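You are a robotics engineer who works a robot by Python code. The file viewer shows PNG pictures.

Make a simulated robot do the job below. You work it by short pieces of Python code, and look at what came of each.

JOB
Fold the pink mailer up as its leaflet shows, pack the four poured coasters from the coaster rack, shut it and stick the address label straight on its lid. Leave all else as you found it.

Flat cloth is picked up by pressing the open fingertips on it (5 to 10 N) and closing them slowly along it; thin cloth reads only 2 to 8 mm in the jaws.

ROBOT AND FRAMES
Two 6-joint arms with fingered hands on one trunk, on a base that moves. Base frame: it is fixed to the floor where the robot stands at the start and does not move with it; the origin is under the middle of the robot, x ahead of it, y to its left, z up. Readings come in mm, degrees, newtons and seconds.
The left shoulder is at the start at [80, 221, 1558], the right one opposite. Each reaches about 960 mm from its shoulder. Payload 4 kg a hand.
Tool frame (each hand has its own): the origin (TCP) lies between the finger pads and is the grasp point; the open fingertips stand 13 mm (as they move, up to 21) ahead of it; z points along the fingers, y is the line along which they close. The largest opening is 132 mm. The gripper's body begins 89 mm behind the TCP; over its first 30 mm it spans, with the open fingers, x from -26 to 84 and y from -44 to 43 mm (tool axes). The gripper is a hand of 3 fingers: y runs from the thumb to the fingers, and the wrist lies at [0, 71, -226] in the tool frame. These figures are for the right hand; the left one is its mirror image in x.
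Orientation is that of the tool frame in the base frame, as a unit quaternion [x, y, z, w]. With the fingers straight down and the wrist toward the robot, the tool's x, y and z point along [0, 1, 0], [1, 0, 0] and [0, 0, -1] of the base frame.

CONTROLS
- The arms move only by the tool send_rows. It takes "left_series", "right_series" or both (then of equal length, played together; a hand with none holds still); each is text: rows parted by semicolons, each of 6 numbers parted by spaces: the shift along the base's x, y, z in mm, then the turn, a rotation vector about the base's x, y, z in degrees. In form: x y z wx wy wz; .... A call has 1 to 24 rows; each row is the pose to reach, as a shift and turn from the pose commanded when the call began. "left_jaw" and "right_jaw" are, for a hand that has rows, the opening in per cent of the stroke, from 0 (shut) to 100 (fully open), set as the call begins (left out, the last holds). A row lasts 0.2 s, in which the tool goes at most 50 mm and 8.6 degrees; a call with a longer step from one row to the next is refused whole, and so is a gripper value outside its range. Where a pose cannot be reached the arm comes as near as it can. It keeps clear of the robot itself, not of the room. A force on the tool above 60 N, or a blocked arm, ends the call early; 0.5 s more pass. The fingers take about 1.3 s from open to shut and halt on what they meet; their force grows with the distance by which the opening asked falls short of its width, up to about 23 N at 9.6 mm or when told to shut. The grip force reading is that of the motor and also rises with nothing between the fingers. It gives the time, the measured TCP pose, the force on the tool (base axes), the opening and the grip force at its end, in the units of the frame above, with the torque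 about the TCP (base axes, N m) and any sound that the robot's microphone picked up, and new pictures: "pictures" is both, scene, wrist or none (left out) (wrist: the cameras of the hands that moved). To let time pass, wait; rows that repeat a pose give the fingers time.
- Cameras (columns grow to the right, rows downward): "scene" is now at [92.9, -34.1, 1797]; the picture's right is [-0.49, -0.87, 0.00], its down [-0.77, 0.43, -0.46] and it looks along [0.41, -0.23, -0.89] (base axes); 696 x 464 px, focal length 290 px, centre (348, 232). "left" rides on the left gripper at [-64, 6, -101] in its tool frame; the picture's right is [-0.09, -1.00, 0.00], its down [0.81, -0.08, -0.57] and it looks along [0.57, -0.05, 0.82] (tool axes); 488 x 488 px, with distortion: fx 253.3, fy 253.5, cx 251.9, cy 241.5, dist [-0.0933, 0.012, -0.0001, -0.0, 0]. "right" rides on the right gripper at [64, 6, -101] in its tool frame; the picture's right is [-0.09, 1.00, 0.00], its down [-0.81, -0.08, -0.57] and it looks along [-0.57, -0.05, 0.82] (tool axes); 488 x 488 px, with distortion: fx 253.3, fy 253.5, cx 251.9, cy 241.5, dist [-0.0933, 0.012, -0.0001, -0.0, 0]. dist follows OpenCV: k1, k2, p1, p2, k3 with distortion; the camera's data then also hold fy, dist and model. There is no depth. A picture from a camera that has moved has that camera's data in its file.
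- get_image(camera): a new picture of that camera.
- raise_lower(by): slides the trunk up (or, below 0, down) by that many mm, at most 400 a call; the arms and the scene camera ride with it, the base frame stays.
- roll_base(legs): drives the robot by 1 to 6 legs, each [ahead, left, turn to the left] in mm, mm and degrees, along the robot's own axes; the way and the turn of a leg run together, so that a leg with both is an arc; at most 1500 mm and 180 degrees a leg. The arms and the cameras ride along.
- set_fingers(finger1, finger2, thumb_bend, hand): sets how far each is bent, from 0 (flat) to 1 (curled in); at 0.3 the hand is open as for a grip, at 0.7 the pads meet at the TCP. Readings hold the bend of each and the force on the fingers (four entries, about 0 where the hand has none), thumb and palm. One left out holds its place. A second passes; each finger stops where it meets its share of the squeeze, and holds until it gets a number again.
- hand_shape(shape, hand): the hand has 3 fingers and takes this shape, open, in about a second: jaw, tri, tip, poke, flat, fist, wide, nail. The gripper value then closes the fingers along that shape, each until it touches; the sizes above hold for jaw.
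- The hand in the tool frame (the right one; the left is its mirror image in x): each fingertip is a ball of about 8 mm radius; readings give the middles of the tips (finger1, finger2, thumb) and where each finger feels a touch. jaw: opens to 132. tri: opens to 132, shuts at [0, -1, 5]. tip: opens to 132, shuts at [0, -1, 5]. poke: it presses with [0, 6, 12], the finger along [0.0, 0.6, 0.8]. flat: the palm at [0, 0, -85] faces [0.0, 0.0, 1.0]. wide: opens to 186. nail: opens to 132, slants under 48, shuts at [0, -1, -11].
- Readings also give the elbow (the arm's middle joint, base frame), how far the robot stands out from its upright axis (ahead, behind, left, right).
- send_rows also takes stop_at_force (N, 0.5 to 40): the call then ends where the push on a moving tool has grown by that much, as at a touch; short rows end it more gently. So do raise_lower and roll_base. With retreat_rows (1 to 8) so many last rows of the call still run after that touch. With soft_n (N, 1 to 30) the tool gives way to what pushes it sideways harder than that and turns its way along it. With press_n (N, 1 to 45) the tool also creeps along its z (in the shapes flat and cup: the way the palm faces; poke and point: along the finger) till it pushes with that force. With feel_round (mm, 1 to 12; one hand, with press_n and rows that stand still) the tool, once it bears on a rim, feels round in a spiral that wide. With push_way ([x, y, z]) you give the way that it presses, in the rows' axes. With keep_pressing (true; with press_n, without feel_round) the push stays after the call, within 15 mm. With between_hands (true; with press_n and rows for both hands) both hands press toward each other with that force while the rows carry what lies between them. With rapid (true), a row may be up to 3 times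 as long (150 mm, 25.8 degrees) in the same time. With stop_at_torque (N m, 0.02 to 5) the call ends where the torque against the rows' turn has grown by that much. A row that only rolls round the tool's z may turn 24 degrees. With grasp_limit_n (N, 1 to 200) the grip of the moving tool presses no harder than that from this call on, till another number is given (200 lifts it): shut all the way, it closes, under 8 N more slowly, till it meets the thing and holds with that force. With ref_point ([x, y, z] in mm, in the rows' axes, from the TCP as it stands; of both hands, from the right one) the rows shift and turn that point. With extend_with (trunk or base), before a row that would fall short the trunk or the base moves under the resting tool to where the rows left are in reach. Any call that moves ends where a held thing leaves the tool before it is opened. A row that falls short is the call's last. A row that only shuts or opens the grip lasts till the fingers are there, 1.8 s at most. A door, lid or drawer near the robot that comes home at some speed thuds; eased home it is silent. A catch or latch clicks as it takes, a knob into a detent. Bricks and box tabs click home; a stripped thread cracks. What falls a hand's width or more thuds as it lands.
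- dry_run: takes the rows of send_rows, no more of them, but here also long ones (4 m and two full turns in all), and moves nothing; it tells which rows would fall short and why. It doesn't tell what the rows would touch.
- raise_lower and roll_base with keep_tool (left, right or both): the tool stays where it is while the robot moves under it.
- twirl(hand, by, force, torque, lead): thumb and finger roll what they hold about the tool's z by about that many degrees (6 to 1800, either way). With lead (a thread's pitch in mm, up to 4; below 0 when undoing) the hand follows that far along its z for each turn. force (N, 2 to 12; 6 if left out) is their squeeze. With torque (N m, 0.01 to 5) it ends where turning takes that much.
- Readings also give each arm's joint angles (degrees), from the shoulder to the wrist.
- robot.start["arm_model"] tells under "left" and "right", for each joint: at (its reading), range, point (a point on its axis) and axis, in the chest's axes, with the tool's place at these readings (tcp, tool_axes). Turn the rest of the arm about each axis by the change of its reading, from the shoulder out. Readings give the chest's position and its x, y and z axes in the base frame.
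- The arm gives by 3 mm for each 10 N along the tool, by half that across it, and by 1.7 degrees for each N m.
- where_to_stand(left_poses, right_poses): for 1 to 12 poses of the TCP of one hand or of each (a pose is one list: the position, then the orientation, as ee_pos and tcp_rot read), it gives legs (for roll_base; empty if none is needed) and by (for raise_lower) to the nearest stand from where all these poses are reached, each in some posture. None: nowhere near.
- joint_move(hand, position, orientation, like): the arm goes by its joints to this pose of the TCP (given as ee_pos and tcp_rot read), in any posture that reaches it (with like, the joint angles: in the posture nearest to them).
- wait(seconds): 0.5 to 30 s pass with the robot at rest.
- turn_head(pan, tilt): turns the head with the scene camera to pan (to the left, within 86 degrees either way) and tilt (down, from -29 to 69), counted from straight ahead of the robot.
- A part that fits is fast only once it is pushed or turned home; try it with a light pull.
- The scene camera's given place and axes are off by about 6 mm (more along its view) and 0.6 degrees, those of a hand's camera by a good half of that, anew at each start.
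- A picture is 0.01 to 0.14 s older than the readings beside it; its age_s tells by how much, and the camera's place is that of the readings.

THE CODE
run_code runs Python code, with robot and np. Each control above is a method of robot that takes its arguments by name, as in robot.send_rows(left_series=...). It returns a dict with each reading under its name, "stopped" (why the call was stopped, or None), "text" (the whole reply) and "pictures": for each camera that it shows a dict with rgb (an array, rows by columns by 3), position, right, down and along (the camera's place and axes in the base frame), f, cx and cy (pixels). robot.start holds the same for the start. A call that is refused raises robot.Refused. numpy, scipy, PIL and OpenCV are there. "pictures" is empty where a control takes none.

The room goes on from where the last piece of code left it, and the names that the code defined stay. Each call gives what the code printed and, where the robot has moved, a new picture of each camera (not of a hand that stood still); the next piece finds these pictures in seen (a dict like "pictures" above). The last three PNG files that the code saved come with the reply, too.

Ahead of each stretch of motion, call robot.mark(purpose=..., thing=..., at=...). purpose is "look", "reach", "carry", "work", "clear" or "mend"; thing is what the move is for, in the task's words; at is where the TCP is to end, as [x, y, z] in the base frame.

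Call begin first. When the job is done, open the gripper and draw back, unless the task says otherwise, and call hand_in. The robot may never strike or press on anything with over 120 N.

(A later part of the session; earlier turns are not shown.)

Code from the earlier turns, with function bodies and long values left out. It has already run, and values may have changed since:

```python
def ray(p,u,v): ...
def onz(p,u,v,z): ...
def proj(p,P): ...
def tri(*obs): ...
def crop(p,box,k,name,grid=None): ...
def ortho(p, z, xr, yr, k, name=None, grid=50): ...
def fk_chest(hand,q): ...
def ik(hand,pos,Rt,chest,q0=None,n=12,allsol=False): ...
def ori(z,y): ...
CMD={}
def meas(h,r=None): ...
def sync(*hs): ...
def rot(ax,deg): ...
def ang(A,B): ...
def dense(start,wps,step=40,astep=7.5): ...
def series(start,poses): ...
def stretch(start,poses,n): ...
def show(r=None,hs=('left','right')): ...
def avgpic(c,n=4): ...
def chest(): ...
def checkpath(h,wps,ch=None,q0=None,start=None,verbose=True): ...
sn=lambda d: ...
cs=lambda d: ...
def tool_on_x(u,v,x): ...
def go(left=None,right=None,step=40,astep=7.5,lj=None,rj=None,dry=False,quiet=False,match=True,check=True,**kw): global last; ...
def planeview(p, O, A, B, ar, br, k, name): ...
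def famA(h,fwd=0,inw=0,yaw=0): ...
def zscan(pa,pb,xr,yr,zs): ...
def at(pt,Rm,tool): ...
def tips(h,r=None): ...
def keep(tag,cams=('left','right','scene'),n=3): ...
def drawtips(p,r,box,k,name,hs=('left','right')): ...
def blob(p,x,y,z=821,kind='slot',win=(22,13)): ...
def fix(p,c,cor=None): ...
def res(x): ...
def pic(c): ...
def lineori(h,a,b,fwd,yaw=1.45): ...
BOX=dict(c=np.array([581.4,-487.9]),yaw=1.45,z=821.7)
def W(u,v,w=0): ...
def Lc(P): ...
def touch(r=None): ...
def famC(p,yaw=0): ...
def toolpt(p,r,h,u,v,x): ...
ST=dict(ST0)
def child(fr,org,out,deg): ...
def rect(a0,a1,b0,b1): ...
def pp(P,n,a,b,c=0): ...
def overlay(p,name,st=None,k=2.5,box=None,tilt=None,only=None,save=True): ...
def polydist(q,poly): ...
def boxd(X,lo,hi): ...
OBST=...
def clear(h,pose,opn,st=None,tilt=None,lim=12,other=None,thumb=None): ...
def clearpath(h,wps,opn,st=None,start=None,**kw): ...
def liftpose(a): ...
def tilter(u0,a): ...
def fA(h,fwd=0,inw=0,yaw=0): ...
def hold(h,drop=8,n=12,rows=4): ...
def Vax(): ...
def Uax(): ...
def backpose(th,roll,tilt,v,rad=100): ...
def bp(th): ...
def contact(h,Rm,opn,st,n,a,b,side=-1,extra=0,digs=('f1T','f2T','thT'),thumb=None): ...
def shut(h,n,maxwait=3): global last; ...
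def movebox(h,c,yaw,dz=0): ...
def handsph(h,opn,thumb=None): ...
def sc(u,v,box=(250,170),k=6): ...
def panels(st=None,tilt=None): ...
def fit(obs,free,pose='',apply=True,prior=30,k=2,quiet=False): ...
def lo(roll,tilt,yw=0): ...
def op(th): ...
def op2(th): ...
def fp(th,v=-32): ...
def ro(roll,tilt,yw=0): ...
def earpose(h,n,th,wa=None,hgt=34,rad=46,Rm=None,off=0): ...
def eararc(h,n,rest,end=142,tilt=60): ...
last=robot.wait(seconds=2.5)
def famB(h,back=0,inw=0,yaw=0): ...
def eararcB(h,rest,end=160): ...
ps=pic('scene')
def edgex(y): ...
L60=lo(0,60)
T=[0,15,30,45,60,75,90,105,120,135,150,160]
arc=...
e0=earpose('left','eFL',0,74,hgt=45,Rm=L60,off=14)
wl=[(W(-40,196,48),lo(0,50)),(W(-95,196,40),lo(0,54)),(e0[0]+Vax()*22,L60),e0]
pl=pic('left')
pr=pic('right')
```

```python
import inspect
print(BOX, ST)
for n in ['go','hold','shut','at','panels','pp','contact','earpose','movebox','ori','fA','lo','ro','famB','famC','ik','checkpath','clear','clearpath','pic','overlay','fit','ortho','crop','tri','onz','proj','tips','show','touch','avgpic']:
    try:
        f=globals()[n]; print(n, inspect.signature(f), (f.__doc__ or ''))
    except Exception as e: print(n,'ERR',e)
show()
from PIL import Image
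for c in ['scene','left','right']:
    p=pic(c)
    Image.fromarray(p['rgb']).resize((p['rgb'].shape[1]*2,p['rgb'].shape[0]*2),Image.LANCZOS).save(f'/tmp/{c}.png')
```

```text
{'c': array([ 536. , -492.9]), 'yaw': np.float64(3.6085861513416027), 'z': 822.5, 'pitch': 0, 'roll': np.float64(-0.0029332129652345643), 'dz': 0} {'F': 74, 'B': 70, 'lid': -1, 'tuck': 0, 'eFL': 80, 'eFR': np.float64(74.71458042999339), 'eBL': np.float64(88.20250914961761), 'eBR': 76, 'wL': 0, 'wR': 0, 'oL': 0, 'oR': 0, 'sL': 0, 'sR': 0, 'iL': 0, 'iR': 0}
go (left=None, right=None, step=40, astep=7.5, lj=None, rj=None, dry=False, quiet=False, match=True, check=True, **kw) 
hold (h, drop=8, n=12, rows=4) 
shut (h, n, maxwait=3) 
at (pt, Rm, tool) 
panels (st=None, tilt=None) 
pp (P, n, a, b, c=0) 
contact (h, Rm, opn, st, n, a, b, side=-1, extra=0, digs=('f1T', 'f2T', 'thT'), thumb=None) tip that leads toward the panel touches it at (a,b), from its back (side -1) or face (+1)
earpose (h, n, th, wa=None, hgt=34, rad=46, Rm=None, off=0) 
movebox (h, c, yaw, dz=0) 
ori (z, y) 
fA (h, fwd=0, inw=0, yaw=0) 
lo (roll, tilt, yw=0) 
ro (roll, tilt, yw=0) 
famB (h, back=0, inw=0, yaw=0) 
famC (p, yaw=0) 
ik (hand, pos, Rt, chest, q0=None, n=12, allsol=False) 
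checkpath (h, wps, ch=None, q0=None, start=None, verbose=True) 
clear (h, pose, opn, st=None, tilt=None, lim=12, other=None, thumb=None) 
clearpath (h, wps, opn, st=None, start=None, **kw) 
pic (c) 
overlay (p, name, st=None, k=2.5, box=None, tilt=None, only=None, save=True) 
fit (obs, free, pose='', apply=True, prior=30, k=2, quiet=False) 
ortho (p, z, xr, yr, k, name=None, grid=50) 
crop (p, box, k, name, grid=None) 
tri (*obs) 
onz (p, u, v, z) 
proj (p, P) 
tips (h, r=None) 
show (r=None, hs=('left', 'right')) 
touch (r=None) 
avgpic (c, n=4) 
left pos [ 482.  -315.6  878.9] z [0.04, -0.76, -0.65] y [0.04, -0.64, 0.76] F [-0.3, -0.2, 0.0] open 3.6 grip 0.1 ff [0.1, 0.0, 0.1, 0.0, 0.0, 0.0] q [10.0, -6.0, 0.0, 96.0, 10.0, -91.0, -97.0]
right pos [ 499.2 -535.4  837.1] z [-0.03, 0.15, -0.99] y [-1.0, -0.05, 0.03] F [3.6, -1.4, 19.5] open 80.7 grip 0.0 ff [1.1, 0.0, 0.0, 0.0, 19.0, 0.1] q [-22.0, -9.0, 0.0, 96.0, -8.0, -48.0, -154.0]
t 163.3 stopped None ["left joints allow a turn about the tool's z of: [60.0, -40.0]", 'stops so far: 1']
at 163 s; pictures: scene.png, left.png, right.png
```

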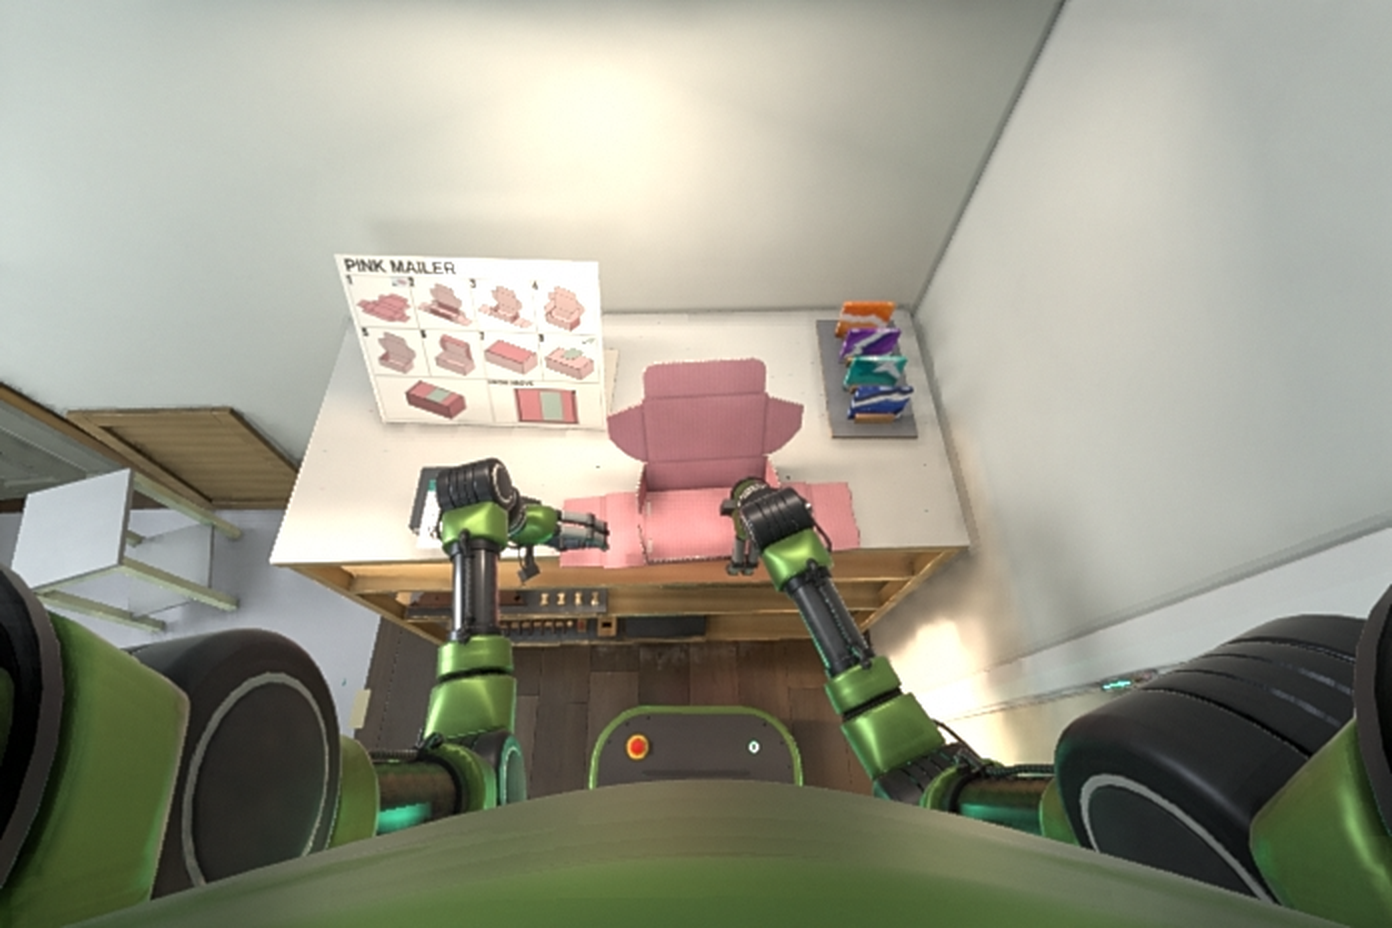

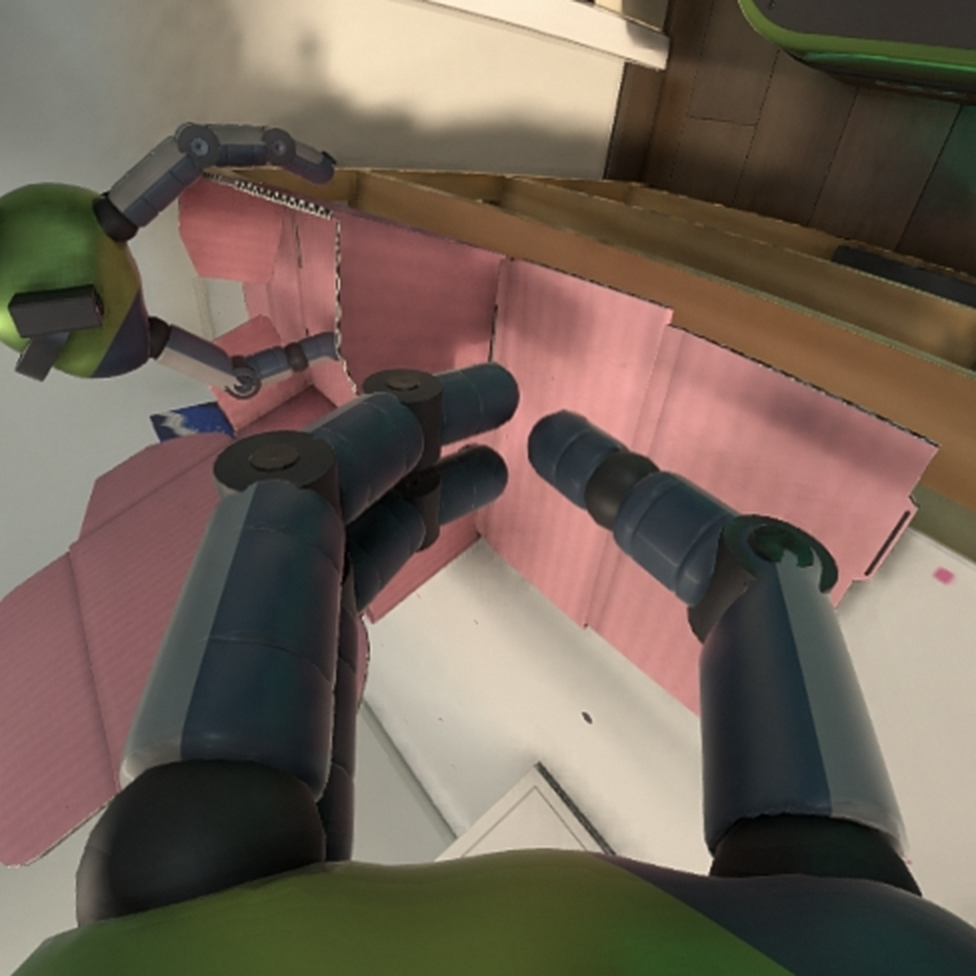

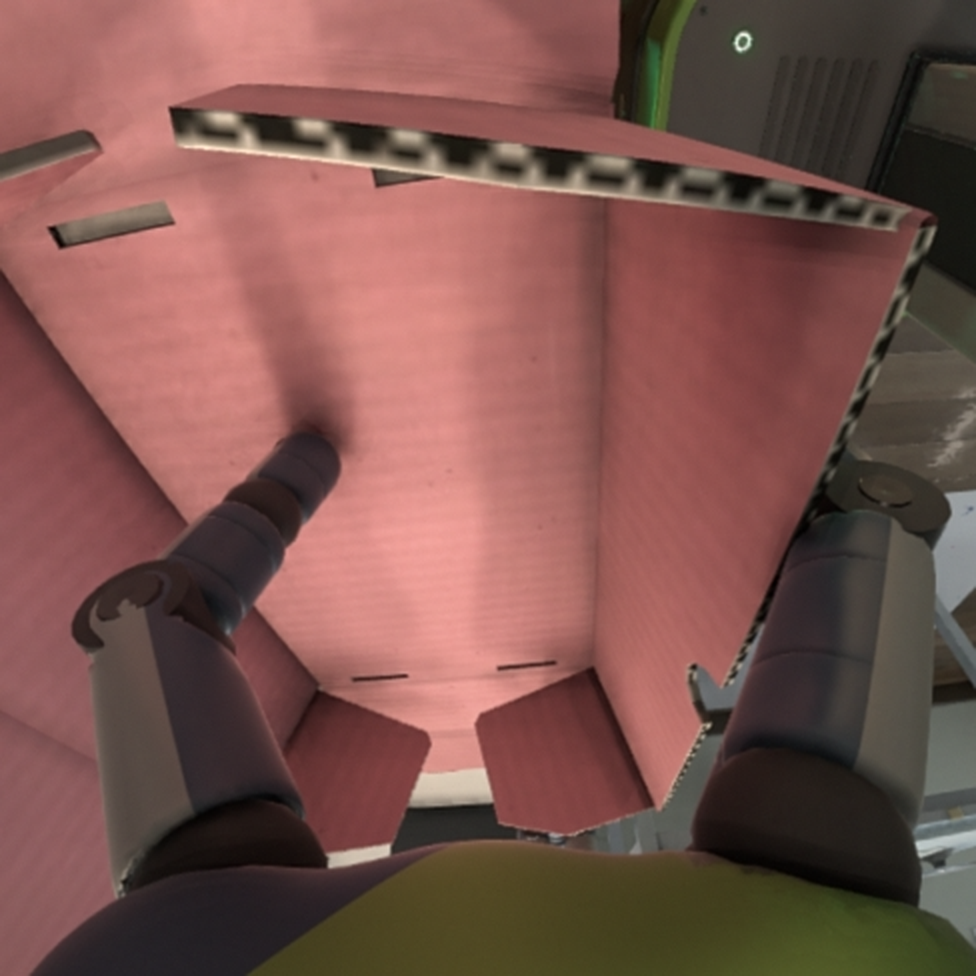

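```python
import types
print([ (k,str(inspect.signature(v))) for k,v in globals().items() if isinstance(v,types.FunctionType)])
print(OBST)
P=panels()
print(type(P), list(P.keys()))
print(P['oL'] if 'oL' in P else None)
print(tips('left'), tips('right'))
print(last.keys())
```

```text
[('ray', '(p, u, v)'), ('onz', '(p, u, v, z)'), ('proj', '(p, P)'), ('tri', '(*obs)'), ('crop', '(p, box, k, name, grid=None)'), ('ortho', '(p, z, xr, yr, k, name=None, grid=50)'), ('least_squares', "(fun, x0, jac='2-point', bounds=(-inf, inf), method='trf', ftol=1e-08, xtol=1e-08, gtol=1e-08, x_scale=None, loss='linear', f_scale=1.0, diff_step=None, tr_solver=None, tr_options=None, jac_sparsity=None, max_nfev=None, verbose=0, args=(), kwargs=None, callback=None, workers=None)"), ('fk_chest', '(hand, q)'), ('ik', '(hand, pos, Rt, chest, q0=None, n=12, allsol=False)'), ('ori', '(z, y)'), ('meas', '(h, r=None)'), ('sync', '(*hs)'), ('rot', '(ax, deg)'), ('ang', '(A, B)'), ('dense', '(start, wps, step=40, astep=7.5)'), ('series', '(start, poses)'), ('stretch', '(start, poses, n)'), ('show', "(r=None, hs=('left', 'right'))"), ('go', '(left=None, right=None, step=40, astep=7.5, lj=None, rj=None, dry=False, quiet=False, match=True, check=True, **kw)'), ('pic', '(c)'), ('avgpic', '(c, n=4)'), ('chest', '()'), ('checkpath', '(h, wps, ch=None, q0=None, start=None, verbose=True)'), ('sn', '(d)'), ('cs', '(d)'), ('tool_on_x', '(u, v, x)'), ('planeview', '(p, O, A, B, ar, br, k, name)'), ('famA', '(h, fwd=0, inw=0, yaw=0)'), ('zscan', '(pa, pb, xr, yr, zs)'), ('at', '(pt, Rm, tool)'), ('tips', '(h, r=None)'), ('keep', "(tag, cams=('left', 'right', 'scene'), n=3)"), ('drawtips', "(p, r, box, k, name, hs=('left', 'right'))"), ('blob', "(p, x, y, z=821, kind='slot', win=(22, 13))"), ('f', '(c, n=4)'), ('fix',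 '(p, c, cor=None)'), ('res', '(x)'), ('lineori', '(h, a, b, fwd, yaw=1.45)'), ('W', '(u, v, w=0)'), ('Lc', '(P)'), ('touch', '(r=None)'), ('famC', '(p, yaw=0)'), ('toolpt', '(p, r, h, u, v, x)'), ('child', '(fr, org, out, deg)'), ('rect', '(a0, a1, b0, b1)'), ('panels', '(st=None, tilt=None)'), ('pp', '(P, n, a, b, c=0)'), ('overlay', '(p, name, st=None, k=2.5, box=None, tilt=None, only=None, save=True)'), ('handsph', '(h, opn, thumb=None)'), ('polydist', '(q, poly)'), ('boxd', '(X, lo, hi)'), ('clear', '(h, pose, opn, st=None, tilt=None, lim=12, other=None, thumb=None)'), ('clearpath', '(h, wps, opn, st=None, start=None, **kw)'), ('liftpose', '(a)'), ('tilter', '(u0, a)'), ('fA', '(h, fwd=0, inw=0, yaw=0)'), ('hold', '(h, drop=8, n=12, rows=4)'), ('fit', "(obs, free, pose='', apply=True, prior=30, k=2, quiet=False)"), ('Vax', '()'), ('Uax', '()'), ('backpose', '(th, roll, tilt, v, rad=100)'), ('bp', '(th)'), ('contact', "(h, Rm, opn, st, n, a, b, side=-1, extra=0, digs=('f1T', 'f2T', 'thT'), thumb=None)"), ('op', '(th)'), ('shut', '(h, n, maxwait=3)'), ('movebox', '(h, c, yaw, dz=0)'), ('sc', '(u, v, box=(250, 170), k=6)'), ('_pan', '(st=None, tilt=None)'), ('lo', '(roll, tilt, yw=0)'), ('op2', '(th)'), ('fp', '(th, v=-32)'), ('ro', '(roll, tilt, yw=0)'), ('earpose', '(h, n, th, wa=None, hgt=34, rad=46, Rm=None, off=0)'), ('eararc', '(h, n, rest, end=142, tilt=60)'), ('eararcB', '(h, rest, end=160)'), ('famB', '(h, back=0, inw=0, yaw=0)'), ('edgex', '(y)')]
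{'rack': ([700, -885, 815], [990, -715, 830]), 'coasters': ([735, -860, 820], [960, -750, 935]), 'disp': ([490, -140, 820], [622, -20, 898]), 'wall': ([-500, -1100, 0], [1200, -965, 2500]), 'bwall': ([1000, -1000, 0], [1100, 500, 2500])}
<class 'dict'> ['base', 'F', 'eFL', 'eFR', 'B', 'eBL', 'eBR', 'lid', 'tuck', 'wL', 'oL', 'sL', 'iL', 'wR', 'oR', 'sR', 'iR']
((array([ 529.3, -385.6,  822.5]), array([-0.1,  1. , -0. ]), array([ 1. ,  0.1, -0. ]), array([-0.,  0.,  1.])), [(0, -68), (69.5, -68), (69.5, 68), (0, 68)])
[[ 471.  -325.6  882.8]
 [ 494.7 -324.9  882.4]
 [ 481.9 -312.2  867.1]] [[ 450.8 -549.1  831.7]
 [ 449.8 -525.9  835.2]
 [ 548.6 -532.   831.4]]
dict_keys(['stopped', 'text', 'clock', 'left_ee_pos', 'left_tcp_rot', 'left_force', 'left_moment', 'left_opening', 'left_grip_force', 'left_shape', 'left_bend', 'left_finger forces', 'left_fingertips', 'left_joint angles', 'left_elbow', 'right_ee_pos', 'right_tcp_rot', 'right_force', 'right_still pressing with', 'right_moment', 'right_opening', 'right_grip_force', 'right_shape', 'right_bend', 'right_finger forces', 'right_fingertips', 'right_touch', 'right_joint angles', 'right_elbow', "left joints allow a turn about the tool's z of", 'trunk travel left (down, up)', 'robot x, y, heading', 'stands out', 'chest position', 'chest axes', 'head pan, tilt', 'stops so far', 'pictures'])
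at 163 s; pictures: none, as the robot has not moved
```

```python
np.set_printoptions(precision=2,suppress=True,linewidth=200)
for o in [4,60,130]:
    print(o, handsph('left',o))
print(clear('left',CMD['left'],4))
print(fA('left'), lo(0,50), famC(10))
pl=avgpic('left',3)
overlay(pl,'/tmp/ovl.png',k=2)
```

```text
4 (array([[ -12.  ,   30.  ,  -88.  ,   14.  ],
       [ -12.  ,   32.34,  -74.27,   13.67],
       [ -12.  ,   34.68,  -60.54,   13.34],
       [ -12.  ,   37.09,  -46.39,   13.  ],
       [ -12.  ,   33.24,  -35.9 ,   12.01],
       [ -12.  ,   29.4 ,  -25.41,   11.02],
       [ -12.  ,   25.44,  -14.61,   10.  ],
       [ -12.  ,   20.34,   -8.3 ,    9.67],
       [ -12.  ,   15.25,   -2.  ,    9.34],
       [ -12.  ,   10.  ,    4.5 ,    9.  ],
       [  12.  ,   30.  ,  -88.  ,   14.  ],
       [  12.  ,   32.34,  -74.27,   13.67],
       [  12.  ,   34.68,  -60.54,   13.34],
       [  12.  ,   37.09,  -46.39,   13.  ],
       [  12.  ,   33.24,  -35.9 ,   12.01],
       [  12.  ,   29.4 ,  -25.41,   11.02],
       [  12.  ,   25.44,  -14.61,   10.  ],
       [  12.  ,   20.34,   -8.3 ,    9.67],
       [  12.  ,   15.25,   -2.  ,    9.34],
       [  12.  ,   10.  ,    4.5 ,    9.  ],
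       [  -0.  ,  -30.  ,  -88.  ,   14.  ],
       [  -0.  ,  -32.34,  -74.27,   13.67],
       [  -0.  ,  -34.68,  -60.54,   13.34],
       [  -0.  ,  -37.09,  -46.39,   13.  ],
       [  -0.  ,  -33.24,  -35.9 ,   12.01],
       [  -0.  ,  -29.4 ,  -25.41,   11.02],
       [  -0.  ,  -25.44,  -14.61,   10.  ],
       [  -0.  ,  -20.34,   -8.3 ,    9.67],
       [  -0.  ,  -15.25,   -2.  ,    9.34],
       [  -0.  ,  -10.  ,    4.5 ,    9.  ],
       [  -0.  ,  -18.  , -112.  ,   30.  ],
       [  -0.  ,  -18.  , -130.  ,   30.  ],
       [  -0.  ,    0.  , -112.  ,   30.  ],
       [  -0.  ,    0.  , -130.  ,   30.  ],
       [  -0.  ,   18.  , -112.  ,   30.  ],
       [  -0.  ,   18.  , -130.  ,   30.  ],
       [  -0.  ,    5.  , -150.  ,   40.  ],
       [  -0.  ,   26.  , -172.  ,   42.  ],
       [  -0.  ,   48.  , -199.  ,   42.  ],
       [  -0.  ,   71.  , -226.  ,   60.  ],
       [ -45.  ,    6.  , -115.  ,   10.  ],
       [ -69.  ,    6.  , -106.  ,   19.  ]]), ['f10', 'f10', 'f10', 'f11', 'f11', 'f11', 'f12', 'f12', 'f12', 'f1T', 'f20', 'f20', 'f20', 'f21', 'f21', 'f21', 'f22', 'f22', 'f22', 'f2T', 'th0', 'th0', 'th0', 'th1', 'th1', 'th1', 'th2', 'th2', 'th2', 'thT', 'body', 'body', 'body', 'body', 'body', 'body', 'body', 'body', 'wrist', 'wrist', 'cam', 'cam'])
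60 (array([[ -12.  ,   30.  ,  -88.  ,   14.  ],
       [ -12.  ,   36.39,  -74.84,   13.67],
       [ -12.  ,   42.77,  -61.68,   13.34],
       [ -12.  ,   49.35,  -48.12,   13.  ],
       [ -12.  ,   48.69,  -37.14,   12.01],
       [ -12.  ,   48.02,  -26.16,   11.02],
       [ -12.  ,   47.33,  -14.84,   10.  ],
       [ -12.  ,   44.3 ,   -8.46,    9.67],
       [ -12.  ,   41.27,   -2.08,    9.34],
       [ -12.  ,   38.14,    4.5 ,    9.  ],
       [  12.  ,   30.  ,  -88.  ,   14.  ],
       [  12.  ,   36.39,  -74.84,   13.67],
       [  12.  ,   42.77,  -61.68,   13.34],
       [  12.  ,   49.35,  -48.12,   13.  ],
       [  12.  ,   48.69,  -37.14,   12.01],
       [  12.  ,   48.02,  -26.16,   11.02],
       [  12.  ,   47.33,  -14.84,   10.  ],
       [  12.  ,   44.3 ,   -8.46,    9.67],
       [  12.  ,   41.27,   -2.08,    9.34],
       [  12.  ,   38.14,    4.5 ,    9.  ],
       [  -0.  ,  -30.  ,  -88.  ,   14.  ],
       [  -0.  ,  -36.39,  -74.84,   13.67],
       [  -0.  ,  -42.77,  -61.68,   13.34],
       [  -0.  ,  -49.35,  -48.12,   13.  ],
       [  -0.  ,  -48.69,  -37.14,   12.01],
       [  -0.  ,  -48.02,  -26.16,   11.02],
       [  -0.  ,  -47.33,  -14.84,   10.  ],
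       [  -0.  ,  -44.3 ,   -8.46,    9.67],
       [  -0.  ,  -41.27,   -2.08,    9.34],
       [  -0.  ,  -38.14,    4.5 ,    9.  ],
       [  -0.  ,  -18.  , -112.  ,   30.  ],
       [  -0.  ,  -18.  , -130.  ,   30.  ],
       [  -0.  ,    0.  , -112.  ,   30.  ],
       [  -0.  ,    0.  , -130.  ,   30.  ],
       [  -0.  ,   18.  , -112.  ,   30.  ],
       [  -0.  ,   18.  , -130.  ,   30.  ],
       [  -0.  ,    5.  , -150.  ,   40.  ],
       [  -0.  ,   26.  , -172.  ,   42.  ],
       [  -0.  ,   48.  , -199.  ,   42.  ],
       [  -0.  ,   71.  , -226.  ,   60.  ],
       [ -45.  ,    6.  , -115.  ,   10.  ],
       [ -69.  ,    6.  , -106.  ,   19.  ]]), ['f10', 'f10', 'f10', 'f11', 'f11', 'f11', 'f12', 'f12', 'f12', 'f1T', 'f20', 'f20', 'f20', 'f21', 'f21', 'f21', 'f22', 'f22', 'f22', 'f2T', 'th0', 'th0', 'th0', 'th1', 'th1', 'th1', 'th2', 'th2', 'th2', 'thT', 'body', 'body', 'body', 'body', 'body', 'body', 'body', 'body', 'wrist', 'wrist', 'cam', 'cam'])
130 (array([[ -12.  ,   30.  ,  -88.  ,   14.  ],
       [ -12.  ,   37.9 ,  -75.76,   13.67],
       [ -12.  ,   45.81,  -63.52,   13.34],
       [ -12.  ,   53.95,  -50.91,   13.  ],
       [ -12.  ,   58.4 ,  -39.69,   12.01],
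       [ -12.  ,   62.84,  -28.48,   11.02],
       [ -12.  ,   67.42,  -16.93,   10.  ],
       [ -12.  ,   69.37,   -9.86,    9.67],
       [ -12.  ,   71.31,   -2.79,    9.34],
       [ -12.  ,   73.32,    4.5 ,    9.  ],
       [  12.  ,   30.  ,  -88.  ,   14.  ],
       [  12.  ,   37.9 ,  -75.76,   13.67],
       [  12.  ,   45.81,  -63.52,   13.34],
       [  12.  ,   53.95,  -50.91,   13.  ],
       [  12.  ,   58.4 ,  -39.69,   12.01],
       [  12.  ,   62.84,  -28.48,   11.02],
       [  12.  ,   67.42,  -16.93,   10.  ],
       [  12.  ,   69.37,   -9.86,    9.67],
       [  12.  ,   71.31,   -2.79,    9.34],
       [  12.  ,   73.32,    4.5 ,    9.  ],
       [  -0.  ,  -30.  ,  -88.  ,   14.  ],
       [  -0.  ,  -37.9 ,  -75.76,   13.67],
       [  -0.  ,  -45.81,  -63.52,   13.34],
       [  -0.  ,  -53.95,  -50.91,   13.  ],
       [  -0.  ,  -58.4 ,  -39.69,   12.01],
       [  -0.  ,  -62.84,  -28.48,   11.02],
       [  -0.  ,  -67.42,  -16.93,   10.  ],
       [  -0.  ,  -69.37,   -9.86,    9.67],
       [  -0.  ,  -71.31,   -2.79,    9.34],
       [  -0.  ,  -73.32,    4.5 ,    9.  ],
       [  -0.  ,  -18.  , -112.  ,   30.  ],
       [  -0.  ,  -18.  , -130.  ,   30.  ],
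       [  -0.  ,    0.  , -112.  ,   30.  ],
       [  -0.  ,    0.  , -130.  ,   30.  ],
       [  -0.  ,   18.  , -112.  ,   30.  ],
       [  -0.  ,   18.  , -130.  ,   30.  ],
       [  -0.  ,    5.  , -150.  ,   40.  ],
       [  -0.  ,   26.  , -172.  ,   42.  ],
       [  -0.  ,   48.  , -199.  ,   42.  ],
       [  -0.  ,   71.  , -226.  ,   60.  ],
       [ -45.  ,    6.  , -115.  ,   10.  ],
       [ -69.  ,    6.  , -106.  ,   19.  ]]), ['f10', 'f10', 'f10', 'f11', 'f11', 'f11', 'f12', 'f12', 'f12', 'f1T', 'f20', 'f20', 'f20', 'f21', 'f21', 'f21', 'f22', 'f22', 'f22', 'f2T', 'th0', 'th0', 'th0', 'th1', 'th1', 'th1', 'th2', 'th2', 'th2', 'thT', 'body', 'body', 'body', 'body', 'body', 'body', 'body', 'body', 'wrist', 'wrist', 'cam', 'cam'])
{}
[[ 1.    0.06  0.  ]
 [ 0.06 -1.    0.  ]
 [ 0.    0.   -1.  ]] [[ 1.    0.04  0.05]
 [ 0.06 -0.64 -0.76]
 [ 0.    0.77 -0.64]] [[-0.06  0.17  0.98]
 [ 1.    0.01  0.06]
 [ 0.    0.98 -0.17]]
at 163 s; pictures: ovl.png
```

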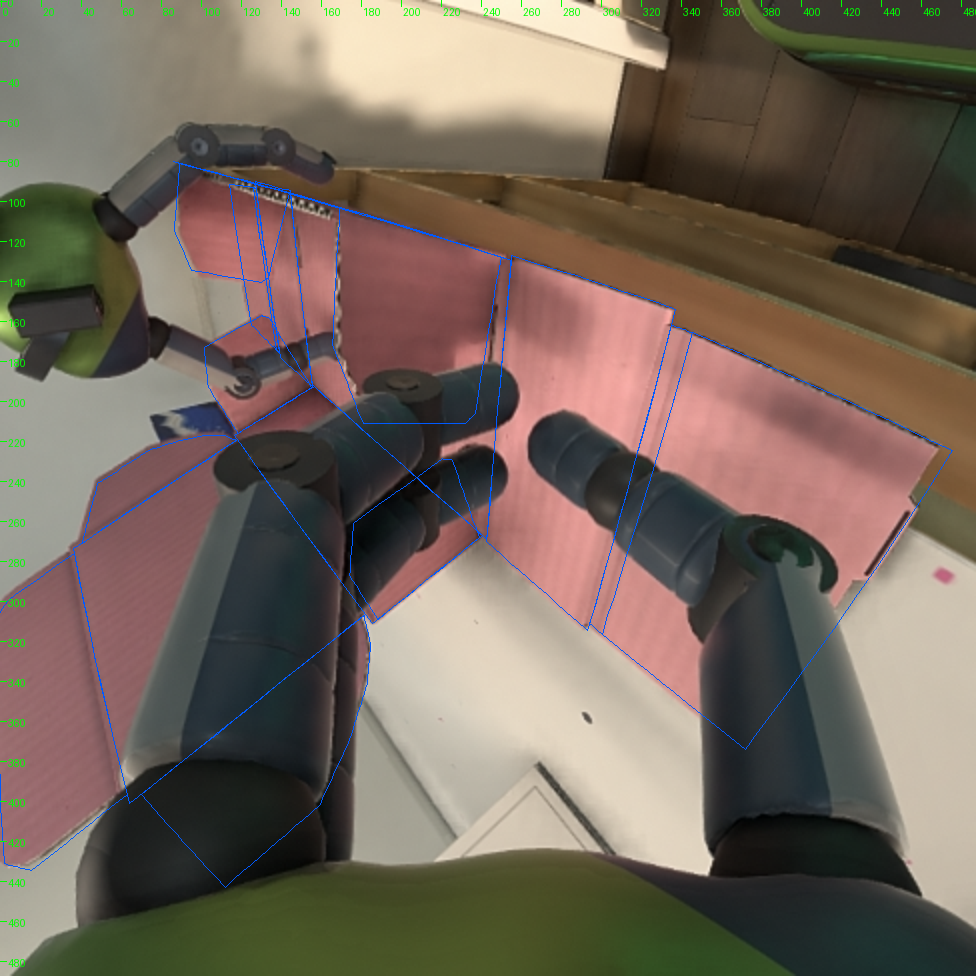

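```python
def sideR(h,al,psi):
    s=1 if h=='left' else -1
    U=Uax(); V=Vax()*s; Z=np.array([0,0,1.])
    y=cs(al)*V+sn(al)*Z; n=-sn(al)*V+cs(al)*Z
    return ori(cs(psi)*U+sn(psi)*n,y)
def sidest(h,th,phi,F=None,B=None):
    S='L' if h=='left' else 'R'
    st=dict(ST); st['o'+S]=th; st['s'+S]=(phi-th)/2; st['i'+S]=(phi-th)/2
    if F is not None: st['F']=F
    if B is not None: st['B']=B
    return st
def tipsT(opn):
    y=opn/2+8.1
    return np.array([[12,y,4.5],[-12,y,4.5],[0,-y-0.5,4.2]])
def sidepose(h,th,phi,al,psi,opn,a,u,gap=0):
    """leading finger ball touches the outer face of the inner panel a mm from its hinge, at box coordinate u"""
    S='L' if h=='left' else 'R'
    st=sidest(h,th,phi); P=panels(st); Rm=sideR(h,al,psi)
    o,A,Bx,N=P['i'+S][0]
    T=tipsT(opn)@Rm.T
    lead=max(T[0]@N,T[1]@N); mid=(T[0]+T[1])/2
    tgt=o+A*a+N*(-1.5-9-gap-(lead-mid@N))
    tgt=tgt+Uax()*(u-Lc(tgt)[0])
    pos=tgt-mid
    oo,Ao,_,No=P['o'+S][0]
    tt=pos+T[2]
    info=dict(thumb_r=(tt-oo)@Ao, thumb_gap=-(tt-oo)@No-10.5, thumbL=Lc(tt), f1=Lc(pos+T[0]), f2=Lc(pos+T[1]))
    return (pos,Rm),st,info
print(Uax(),Vax())
opn=45
plan=[(-6,-6,-6,-8,36,-53),(0,0,0,-8,36,-53),(15,15,12,-5,36,-53),(30,32,28,0,36,-52),(45,48,45,10,36,-42),(60,65,62,22,37,-25),(75,82,79,35,38,-8),(88,100,97,45,39,3),(90,135,122,58,40,5),(90,160,140,66,40,5),(90,180,153,72,39,5),(90,200,162,76,39,5),(90,215,168,78,41,5)]
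wps=[]
for th,phi,al,psi,a,u in plan:
    ps,st,inf=sidepose('left',th,phi,al,psi,opn,a,u)
    wps.append(ps)
    c=clear('left',ps,opn,sidest('left',max(th,0),max(phi,0)),other=(CMD['right'],82),lim=10)
    print(th,phi,ps[0].round(0),'thumb r %.0f gap %.1f'%(inf['thumb_r'],inf['thumb_gap']),inf['thumbL'].round(0),inf['f1'].round(0),inf['f2'].round(0),c)
pre=(CMD['left'][0]+np.array([-45,10,0]),sideR('left',80,45))
checkpath('left',[pre,(wps[0][0]+np.array([-30,0,5]),sideR('left',15,0))]+wps)
```

```text
[1.   0.06 0.  ] [-0.06  1.    0.  ]
-6 -6 [ 467. -310.  792.] thumb r 51 gap 11.8 [-53. 156. -28.] [-55. 216. -46.] [-51. 218. -22.] {'table': (0, 'thT')}
0 0 [ 467. -307.  801.] thumb r 51 gap 11.8 [-53. 158. -22.] [-55. 220. -34.] [-51. 220. -11.] {'oL': (9, 'th2'), 'iL': (-2, 'f12'), 'table': (0, 'thT')}
15 15 [ 467. -305.  824.] thumb r 51 gap 8.7 [-53. 162.  -5.] [-54. 224.  -4.] [-52. 219.  19.] {'oL': (6, 'th2'), 'iL': (-1, 'f12'), 'table': (0, 'thT')}
30 32 [ 468. -308.  846.] thumb r 52 gap 8.4 [-52. 162.   9.] [-52. 222.  28.] [-52. 210.  49.] {'oL': (7, 'th2'), 'iL': (0, 'f12'), 'table': (6, 'thT')}
45 48 [ 478. -315.  866.] thumb r 52 gap 9.8 [-42. 159.  22.] [-40. 210.  58.] [-44. 194.  74.] {'oL': (10, 'thT'), 'iL': (0, 'f1T')}
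60 65 [ 496. -327.  885.] thumb r 54 gap 9.8 [-25. 152.  36.] [-21. 191.  86.] [-29. 171.  96.] {'oL': (10, 'thT'), 'iL': (0, 'f1T')}
75 82 [ 515. -345.  901.] thumb r 55 gap 9.1 [ -8. 141.  48.] [ -1. 162. 107.] [-15. 143. 111.] {'oL': (9, 'thT'), 'iL': (0, 'f1T')}
88 100 [ 528. -365.  911.] thumb r 58 gap 9.1 [  3. 129.  57.] [ 11. 130. 119.] [ -5. 113. 117.] {'oL': (9, 'thT'), 'iL': (0, 'f1T')}
90 135 [ 532. -385.  915.] thumb r 64 gap 3.3 [  5. 121.  64.] [ 15.  94. 119.] [ -5.  83. 113.] {'oL': (3, 'thT'), 'sL': (4, 'thT'), 'iL': (0, 'f1T')}
90 160 [ 533. -396.  909.] thumb r 64 gap 0.5 [  5. 119.  64.] [ 16.  74. 107.] [-6. 68. 99.] {'oL': (0, 'thT'), 'sL': (2, 'thT'), 'iL': (0, 'f1T')}
90 180 [ 534. -400.  901.] thumb r 60 gap 0.7 [  5. 119.  60.] [16. 65. 92.] [-6. 62. 85.] {'oL': (0, 'thT'), 'sL': (4, 'thT'), 'iL': (0, 'f1T')}
90 200 [ 534. -402.  889.] thumb r 53 gap 1.5 [  5. 120.  53.] [17. 62. 75.] [-7. 60. 69.] {'eBL': (9, 'thT'), 'oL': (1, 'thT'), 'iL': (0, 'f1T')}
90 215 [ 534. -401.  880.] thumb r 47 gap 3.1 [  5. 121.  47.] [17. 61. 62.] [-7. 60. 57.] {'eBL': (8, 'thT'), 'oL': (2, 'thT'), 'iL': (0, 'f1T')}
left worst 0.0 end q [ -27.    2.    0.   93.  -30. -100.  -58.] min [ -27.  -25.    0.   47.  -30. -100. -108.] max [ 40.   2.   0. 107. 142. -33. -56.]
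at 163 s; pictures: none, as the robot has not moved
```

```python
def sideR(h,al,psi,yw=0):
    s=1 if h=='left' else -1
    U=Uax(); V=Vax()*s; Z=np.array([0,0,1.])
    y=cs(al)*V+sn(al)*Z; n=-sn(al)*V+cs(al)*Z
    return rot([0,0,1],-s*yw)@ori(cs(psi)*U+sn(psi)*n,y)
def sidepose(h,th,phi,al,psi,opn,a,u,gap=0,yw=0):
    S='L' if h=='left' else 'R'
    st=sidest(h,th,phi); P=panels(st); Rm=sideR(h,al,psi,yw)
    o,A,Bx,N=P['i'+S][0]
    T=tipsT(opn)@Rm.T
    k=0 if T[0]@N>T[1]@N else 1
    lead=T[k]@N; mid=(T[0]+T[1])/2
    tgt=o+A*a+N*(-1.5-9-gap-(lead-mid@N))
    tgt=tgt+Uax()*(u-Lc(tgt)[0])
    pos=tgt-mid
    oo,Ao,_,No=P['o'+S][0]
    tt=pos+T[2]
    info=dict(thumb_r=(tt-oo)@Ao, thumb_gap=-(tt-oo)@No-10.5, thumbL=Lc(tt), f1=Lc(pos+T[0]), f2=Lc(pos+T[1]))
    return (pos,Rm),st,info
print(rot([0,0,1],10))
plan=[(0,0,38,0,36,-54,9,8),(0,0,38,0,36,-54,0,8),(15,16,38,0,36,-54,0,8),(30,32,38,3,36,-53,0,8),(45,48,46,10,36,-44,0,6),(60,65,62,22,37,-25,0,3),(75,82,80,35,38,-8,0,0),(88,100,98,45,39,3,0,0)]
wps=[]
for th,phi,al,psi,a,u,g,yw in plan:
    ps,st,inf=sidepose('left',th,phi,al,psi,opn,a,u,g,yw)
    wps.append(ps)
    c=clear('left',ps,opn,sidest('left',max(th,0),max(phi,0)),other=(CMD['right'],82),lim=10)
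    print(th,phi,ps[0].round(0),'thumb r %.0f gap %.1f'%(inf['thumb_r'],inf['thumb_gap']),inf['thumbL'].round(0),inf['f1'].round(0),inf['f2'].round(0),c)
pre=[(np.array([440,-308,858.]),sideR('left',90,42)),(np.array([434,-303,815.]),sideR('left',55,12,5)),(wps[0][0]+np.array([-22,0,0]),wps[0][1])]
for i in range(1,len(pre+wps)+1):
    checkpath('left',(pre+wps)[:i])
print(clearpath('left',pre+wps[:1],opn,ST))
```

```text
[[ 0.98 -0.17  0.  ]
 [ 0.17  0.98  0.  ]
 [ 0.    0.    1.  ]]
0 0 [ 462. -300.  775.] thumb r 64 gap 56.4 [-61. 172. -67.] [-53. 227. -38.] [-55. 213. -20.] {'iL': (4, 'f12'), 'table': (3, 'f2T')}
0 0 [ 462. -300.  784.] thumb r 64 gap 47.4 [-61. 172. -58.] [-53. 227. -29.] [-55. 213. -11.] {'iL': (-3, 'f12'), 'table': (3, 'f2T')}
15 16 [ 462. -298.  813.] thumb r 57 gap 34.7 [-61. 174. -29.] [-53. 229.  -0.] [-55. 215.  18.] {'iL': (-2, 'f12'), 'table': (3, 'f2T')}
30 32 [ 463. -304.  842.] thumb r 53 gap 19.3 [-60. 168.   0.] [-51. 223.  29.] [-55. 209.  48.] {'iL': (0, 'f1T'), 'table': (7, 'thT')}
45 48 [ 474. -315.  866.] thumb r 52 gap 10.8 [-49. 159.  22.] [-41. 210.  58.] [-47. 194.  74.] {'iL': (0, 'f1T')}
60 65 [ 496. -327.  886.] thumb r 54 gap 9.6 [-27. 152.  36.] [-20. 190.  86.] [-30. 171.  96.] {'oL': (9, 'thT'), 'iL': (0, 'f1T')}
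75 82 [ 515. -344.  901.] thumb r 55 gap 10.2 [ -8. 142.  48.] [ -1. 162. 107.] [-15. 143. 110.] {'oL': (10, 'thT'), 'iL': (0, 'f1T')}
88 100 [ 528. -364.  911.] thumb r 58 gap 10.2 [  3. 130.  57.] [ 11. 130. 119.] [ -5. 113. 117.] {'oL': (10, 'thT'), 'iL': (0, 'f1T')}
left worst 0.0 end q [  34.  -25.    0.   83.   60.  -58. -106.] min [  14.  -25.    0.   83.   14.  -87. -106.] max [ 34.  -9.   0.  96.  60. -58. -95.]
left worst 0.0 end q [ 23. -22.   0.  62.  97. -50. -97.] min [  14.  -25.    0.   62.   14.  -87. -106.] max [ 34.  -9.   0.  96.  97. -50. -95.]
left worst 0.0 end q [ 16. -17.   0.  50. 108. -51. -86.] min [  14.  -25.    0.   50.   14.  -87. -106.] max [ 34.  -9.   0.  96. 108. -50. -86.]
left worst 0.0 end q [ 13. -14.   0.  48. 110. -49. -86.] min [  13.  -25.    0.   48.   14.  -87. -106.] max [ 34.  -9.   0.  96. 110. -49. -86.]
left worst 0.0 end q [ 13. -16.   0.  52. 108. -48. -83.] min [  13.  -25.    0.   48.   14.  -87. -106.] max [ 34.  -9.   0.  96. 110. -48. -83.]
left worst 0.0 end q [ 14. -21.   0.  64. 102. -47. -74.] min [  13.  -25.    0.   48.   14.  -87. -106.] max [ 34.  -9.   0.  96. 110. -47. -74.]
left worst 0.0 end q [ 14. -24.   0.  71.  99. -49. -71.] min [  13.  -25.    0.   48.   14.  -87. -106.] max [ 34.  -9.   0.  96. 110. -47. -71.]
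left worst 0.0 end q [ 11. -24.   0.  74.  99. -45. -78.] min [  11.  -25.    0.   48.   14.  -87. -106.] max [ 34.  -9.   0.  96. 110. -45. -71.]
left worst 0.0 end q [ 11. -23.   0.  78.  89. -42. -86.] min [  11.  -25.    0.   48.   14.  -87. -106.] max [ 34.  -9.   0.  96. 110. -42. -71.]
left worst 0.0 end q [ 10. -22.   0.  85.  68. -42. -83.] min [  10.  -25.    0.   48.   14.  -87. -106.] max [ 34.  -9.   0.  96. 110. -42. -71.]
left worst 0.0 end q [  6. -21.   0.  95.  41. -46. -72.] min [   6.  -25.    0.   48.   14.  -87. -106.] max [ 34.  -9.   0.  96. 110. -42. -71.]
left clear {'iL': (4, 'thT', 8), 'sL': (6, 'thT', 7), 'oL': (7, 'thT', 9), 'table': (3, 'f2T', 29)} of 30
None
at 163 s; pictures: none, as the robot has not moved
```

```python
w0=sidepose('left',0,0,38,0,opn,36,-54,11,8)[0]
pre=[(np.array([440,-308,860.]),sideR('left',90,42)),(np.array([434,-303,815.]),sideR('left',55,12,5)),(w0[0]+np.array([-20,0,0]),w0[1])]
robot.mark(purpose='reach',thing='left side flap of the mailer',at=[float(x) for x in w0[0]])
go(left=pre+[(w0[0],w0[1],12)],lj=34)
print(tips('left'),[Lc(t) for t in tips('left')])
if np.linalg.norm(last['left_force'])<2.5:
    robot.mark(purpose='work',thing='left side wall of the mailer',at=[float(x) for x in wps[3][0]])
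    go(left=[(p,R,14) for p,R in wps[1:4]])
    touch()
    ST.update(oL=30,sL=1,iL=1)
    overlay(pic('scene'),'/tmp/ovs.png',k=6,box=(250,170,450,320))
    overlay(pic('left'),'/tmp/ovl.png',k=2)
```

```text
Traceback (most recent call last):
  File "code88", line 5, in <module>
    go(left=pre+[(w0[0],w0[1],12)],lj=34)
    ~~^^^^^^^^^^^^^^^^^^^^^^^^^^^^^^^^^^^
  File "code8", line 14, in go
    if 'short' in tx: raise RuntimeError('dry run: '+tx)
                      ^^^^^^^^^^^^^^^^^^^^^^^^^^^^^^^^^^
RuntimeError: dry run: left hand would fall short: row 9, 10, 11, 12, 13 (row 9: the arm would meet the robot's body; short by 5.0 mm and 7.0 degrees; another posture of the arm reaches the last pose; with extend_with the robot looks for a place from which the rows are in reach)
left fingertips at the last pose, as now bent (base frame): [[468.0, -301.0, 786.0], [470.0, -286.0, 767.0], [467.0, -309.0, 764.0]]
at 163 s; pictures: scene
```

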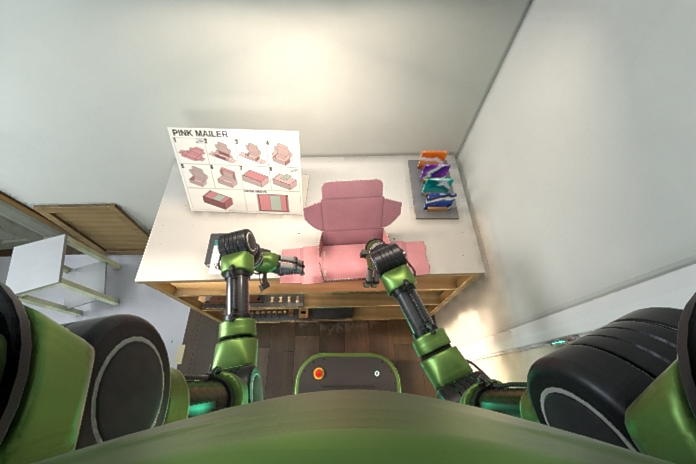

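```python
def drytxt(h,wps,step=150,astep=25):
    ps=dense(CMD[h],wps,step,astep)
    r=robot.dry_run(**{h+'_series':series(CMD[h],ps)})
    return r['text'].split('\n')[0][:200]
for al,psi,yw in [(38,0,18),(35,-8,25),(35,-15,35),(45,-10,30),(55,-5,25),(70,5,20),(25,-10,30)]:
    ps,st,inf=sidepose('left',0,0,al,psi,opn,36,-54,11,yw)
    Rm=ps[1]
    pre=[(np.array([440,-308,860.]),sideR('left',90,45)),(ps[0]+np.array([-22,0,25]),Rm),(ps[0]+np.array([-20,0,0]),Rm),ps]
    wr=ps[0]+Rm@np.array([0,71,-226])
    c0=clear('left',ps,opn,sidest('left',0,0),lim=12)
    try: t=drytxt('left',pre)
    except Exception as e: t=repr(e)
    print(al,psi,yw,'rot %.0f'%ang(Rm,CMD['left'][1]),'wrist',wr.round(0),inf['f1'].round(0),inf['f2'].round(0),inf['thumbL'].round(0),c0,t)
```

```text
38 0 18 rot 107 wrist [ 253. -189.  816.] [-52. 227. -40.] [-56. 213. -22.] [-69. 174. -69.] {'iL': (6, 'f12'), 'table': (1, 'f2T')} every row is in reach
35 -8 25 rot 107 wrist [ 261. -180.  841.] [-53. 227. -41.] [-55. 213. -22.] [-76. 174. -67.] {'iL': (3, 'f12'), 'table': (2, 'f2T')} every row is in reach
35 -15 35 rot 102 wrist [ 278. -162.  864.] [-53. 227. -41.] [-55. 213. -22.] [-83. 179. -66.] {'iL': (1, 'f12'), 'table': (2, 'f2T')} every row is in reach
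45 -10 30 rot 98 wrist [ 265. -176.  850.] [-52. 228. -38.] [-56. 212. -22.] [-76. 182. -73.] {'iL': (2, 'f12'), 'table': (1, 'f2T')} every row is in reach
55 -5 25 rot 94 wrist [ 257. -187.  839.] [-51. 229. -35.] [-57. 211. -22.] [-69. 188. -79.] {'iL': (4, 'f12'), 'table': (1, 'f2T')} every row is in reach
70 5 20 rot 84 wrist [ 257. -181.  828.] [-49. 230. -30.] [-59. 210. -22.] [-61. 200. -84.] {'iL': (5, 'f12'), 'table': (-1, 'f2T')} every row is in reach
25 -10 30 rot 110 wrist [ 274. -158.  844.] [-53. 225. -43.] [-55. 215. -22.] [-82. 172. -58.] {'iL': (3, 'f12'), 'table': (3, 'f2T')} every row is in reach
at 163 s; pictures: scene
```

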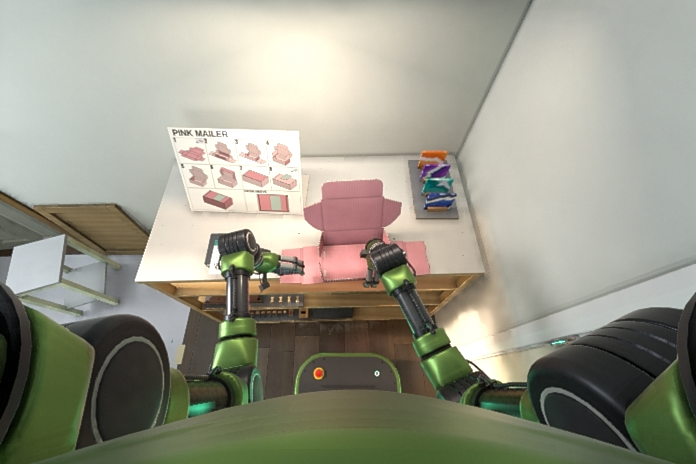

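```python
plan=[(0,0,35,-8,36,-54,13,25),(0,0,35,-8,36,-54,0,25),(15,16,35,-8,36,-53.5,0,25),(30,32,37,-4,36,-51,0,22),(45,48,46,5,36,-42,0,16),(60,65,62,20,37,-25,0,8),(75,82,80,35,38,-8,0,2),(88,100,98,45,39,3,0,0)]
wps=[]
for th,phi,al,psi,a,u,g,yw in plan:
    ps,st,inf=sidepose('left',th,phi,al,psi,opn,a,u,g,yw); wps.append(ps)
    print(th,inf['thumbL'].round(0),inf['f1'].round(0),inf['f2'].round(0),clear('left',ps,opn,sidest('left',max(th,0),max(phi,0)),other=(CMD['right'],82),lim=10))
w0=wps[0]
pre=[(np.array([441,-308,858.]),sideR('left',90,45)),(np.array([434,-302,812.]),sideR('left',52,8,18)),(w0[0]+np.array([-18,0,0]),w0[1])]
clearpath('left',pre+[w0],opn,ST)
t=drytxt('left',pre+wps); print(t)
if 'every row' in t:
    robot.mark(purpose='reach',thing='left side flap of the mailer',at=[float(x) for x in w0[0]])
    go(left=pre+[(w0[0],w0[1],12)],lj=34)
    print([Lc(t) for t in tips('left')])
    if np.linalg.norm(last['left_force'])<2.5:
        robot.mark(purpose='work',thing='left side wall of the mailer',at=[float(x) for x in wps[3][0]])
        go(left=[(p,R,14) for p,R in wps[1:4]])
        touch()
        ST.update(oL=30,sL=1,iL=1)
        overlay(pic('scene'),'/tmp/ovs.png',k=6,box=(250,170,450,320))
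        overlay(pic('left'),'/tmp/ovl.png',k=2)
```

```text
0 [-76. 174. -69.] [-53. 227. -43.] [-55. 213. -24.] {'iL': (5, 'f12'), 'table': (2, 'f2T')}
0 [-76. 174. -56.] [-53. 227. -30.] [-55. 213. -11.] {'iL': (-6, 'f12'), 'table': (2, 'f2T')}
15 [-75. 176. -26.] [-52. 229.  -1.] [-55. 215.  19.] {'iL': (-3, 'f12'), 'table': (2, 'f2T')}
30 [-70. 170.   1.] [-49. 223.  29.] [-53. 209.  48.] {'iL': (0, 'f1T')}
45 [-54. 161.  22.] [-39. 210.  58.] [-45. 194.  75.] {'iL': (0, 'f1T')}
60 [-29. 152.  36.] [-20. 190.  86.] [-30. 171.  96.] {'oL': (9, 'thT'), 'iL': (0, 'f1T')}
75 [ -9. 142.  48.] [ -1. 161. 107.] [-15. 143. 111.] {'oL': (10, 'thT'), 'iL': (0, 'f1T')}
88 [  3. 130.  57.] [ 11. 130. 119.] [ -5. 113. 117.] {'oL': (10, 'thT'), 'iL': (0, 'f1T')}
left clear {'iL': (3, 'f2T', 21), 'sL': (5, 'thT', 7), 'oL': (6, 'thT', 9), 'table': (2, 'f2T', 27)} of 28
left hand would fall short: row 11, 12, 13 (row 11: the arm would meet the robot's body; short by 16.0 mm and 6.0 degrees; another posture of the arm reaches the last pose; with extend_with the robot
at 163 s; pictures: scene
```

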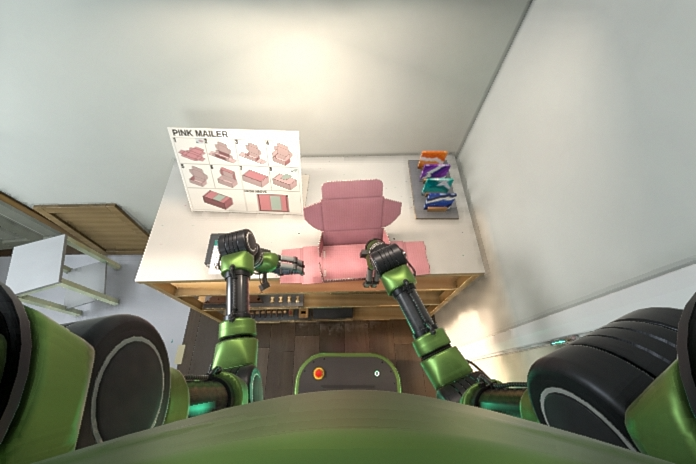

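```python
ps=dense(CMD['left'],pre+wps,150,25)
for i,(p,R) in enumerate(ps): print(i+1,p.round(0),(p+R@np.array([0,71,-226])).round(0))
def mk(h,plan,opn,verbose=True,oth=None):
    wps=[]
    for th,phi,al,psi,a,u,g,yw in plan:
        ps,st,inf=sidepose(h,th,phi,al,psi,opn,a,u,g,yw); wps.append(ps)
        if verbose: print(th,phi,'wrist',(ps[0]+ps[1]@np.array([0,71,-226])).round(0),'th',inf['thumbL'].round(0),'gap %.1f'%inf['thumb_gap'],inf['f1'].round(0),inf['f2'].round(0),clear(h,ps,opn,sidest(h,max(th,0),max(phi,0)),other=oth,lim=10))
    return wps
plan=[(0,0,35,-13,36,-54,14,33),(0,0,35,-13,36,-54,0,33),(15,16,35,-11,36,-53.5,0,33),(30,32,38,-5,36,-51,0,34),(45,48,48,8,36,-42,0,30),(60,65,64,26,37,-25,0,20),(75,82,82,44,38,-8,0,10),(88,100,100,60,39,3,0,0)]
wps=mk('left',plan,opn,oth=(CMD['right'],82))
w0=wps[0]
pre=[(np.array([441,-308,858.]),sideR('left',90,50)),(np.array([434,-302,812.]),sideR('left',52,6,26)),(w0[0]+np.array([-18,0,0]),w0[1])]
print(drytxt('left',pre+wps))
```

```text
1 [ 467. -313.  871.] [ 403. -156. 1036.]
2 [ 454. -311.  864.] [ 334. -145.  985.]
3 [ 441. -308.  858.] [ 271. -159.  929.]
4 [ 438. -305.  835.] [ 253. -165.  886.]
5 [ 434. -302.  812.] [ 234. -180.  849.]
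6 [ 437. -299.  772.] [ 243. -180.  839.]
7 [ 455. -299.  772.] [ 261. -180.  839.]
8 [ 455. -299.  785.] [ 261. -180.  852.]
9 [ 455. -297.  814.] [ 261. -178.  881.]
10 [ 460. -302.  843.] [ 260. -187.  898.]
11 [ 473. -314.  866.] [ 266. -203.  904.]
12 [ 495. -327.  886.] [ 291. -210.  912.]
13 [ 515. -345.  901.] [ 326. -210.  948.]
14 [ 528. -364.  911.] [ 359. -226. 1003.]
Traceback (most recent call last):
  File "code51", line 8, in panels
    return _pan(st,t0)
  File "code27", line 13, in panels
    if tilt is not None: base=tilt(base)
                              ~~~~^^^^^^
  File "code51", line 6, in t0
    Rm=rot(Uax(),BOX['roll'])@rot(Vax(),-BOX['pitch']);c=W(0,0,0)
       ~~~^^^^^^^^^^^^^^^^^^^
  File "code5", line 12, in rot
    ax=np.array(ax,float); return R.from_rotvec(ax/np.linalg.norm(ax)*np.radians(deg)).as_matrix()
                                  ^^^^^^^^^^^^^
AttributeError: 'numpy.ndarray' object has no attribute 'from_rotvec'
at 163 s; pictures: none, as the robot has not moved
```

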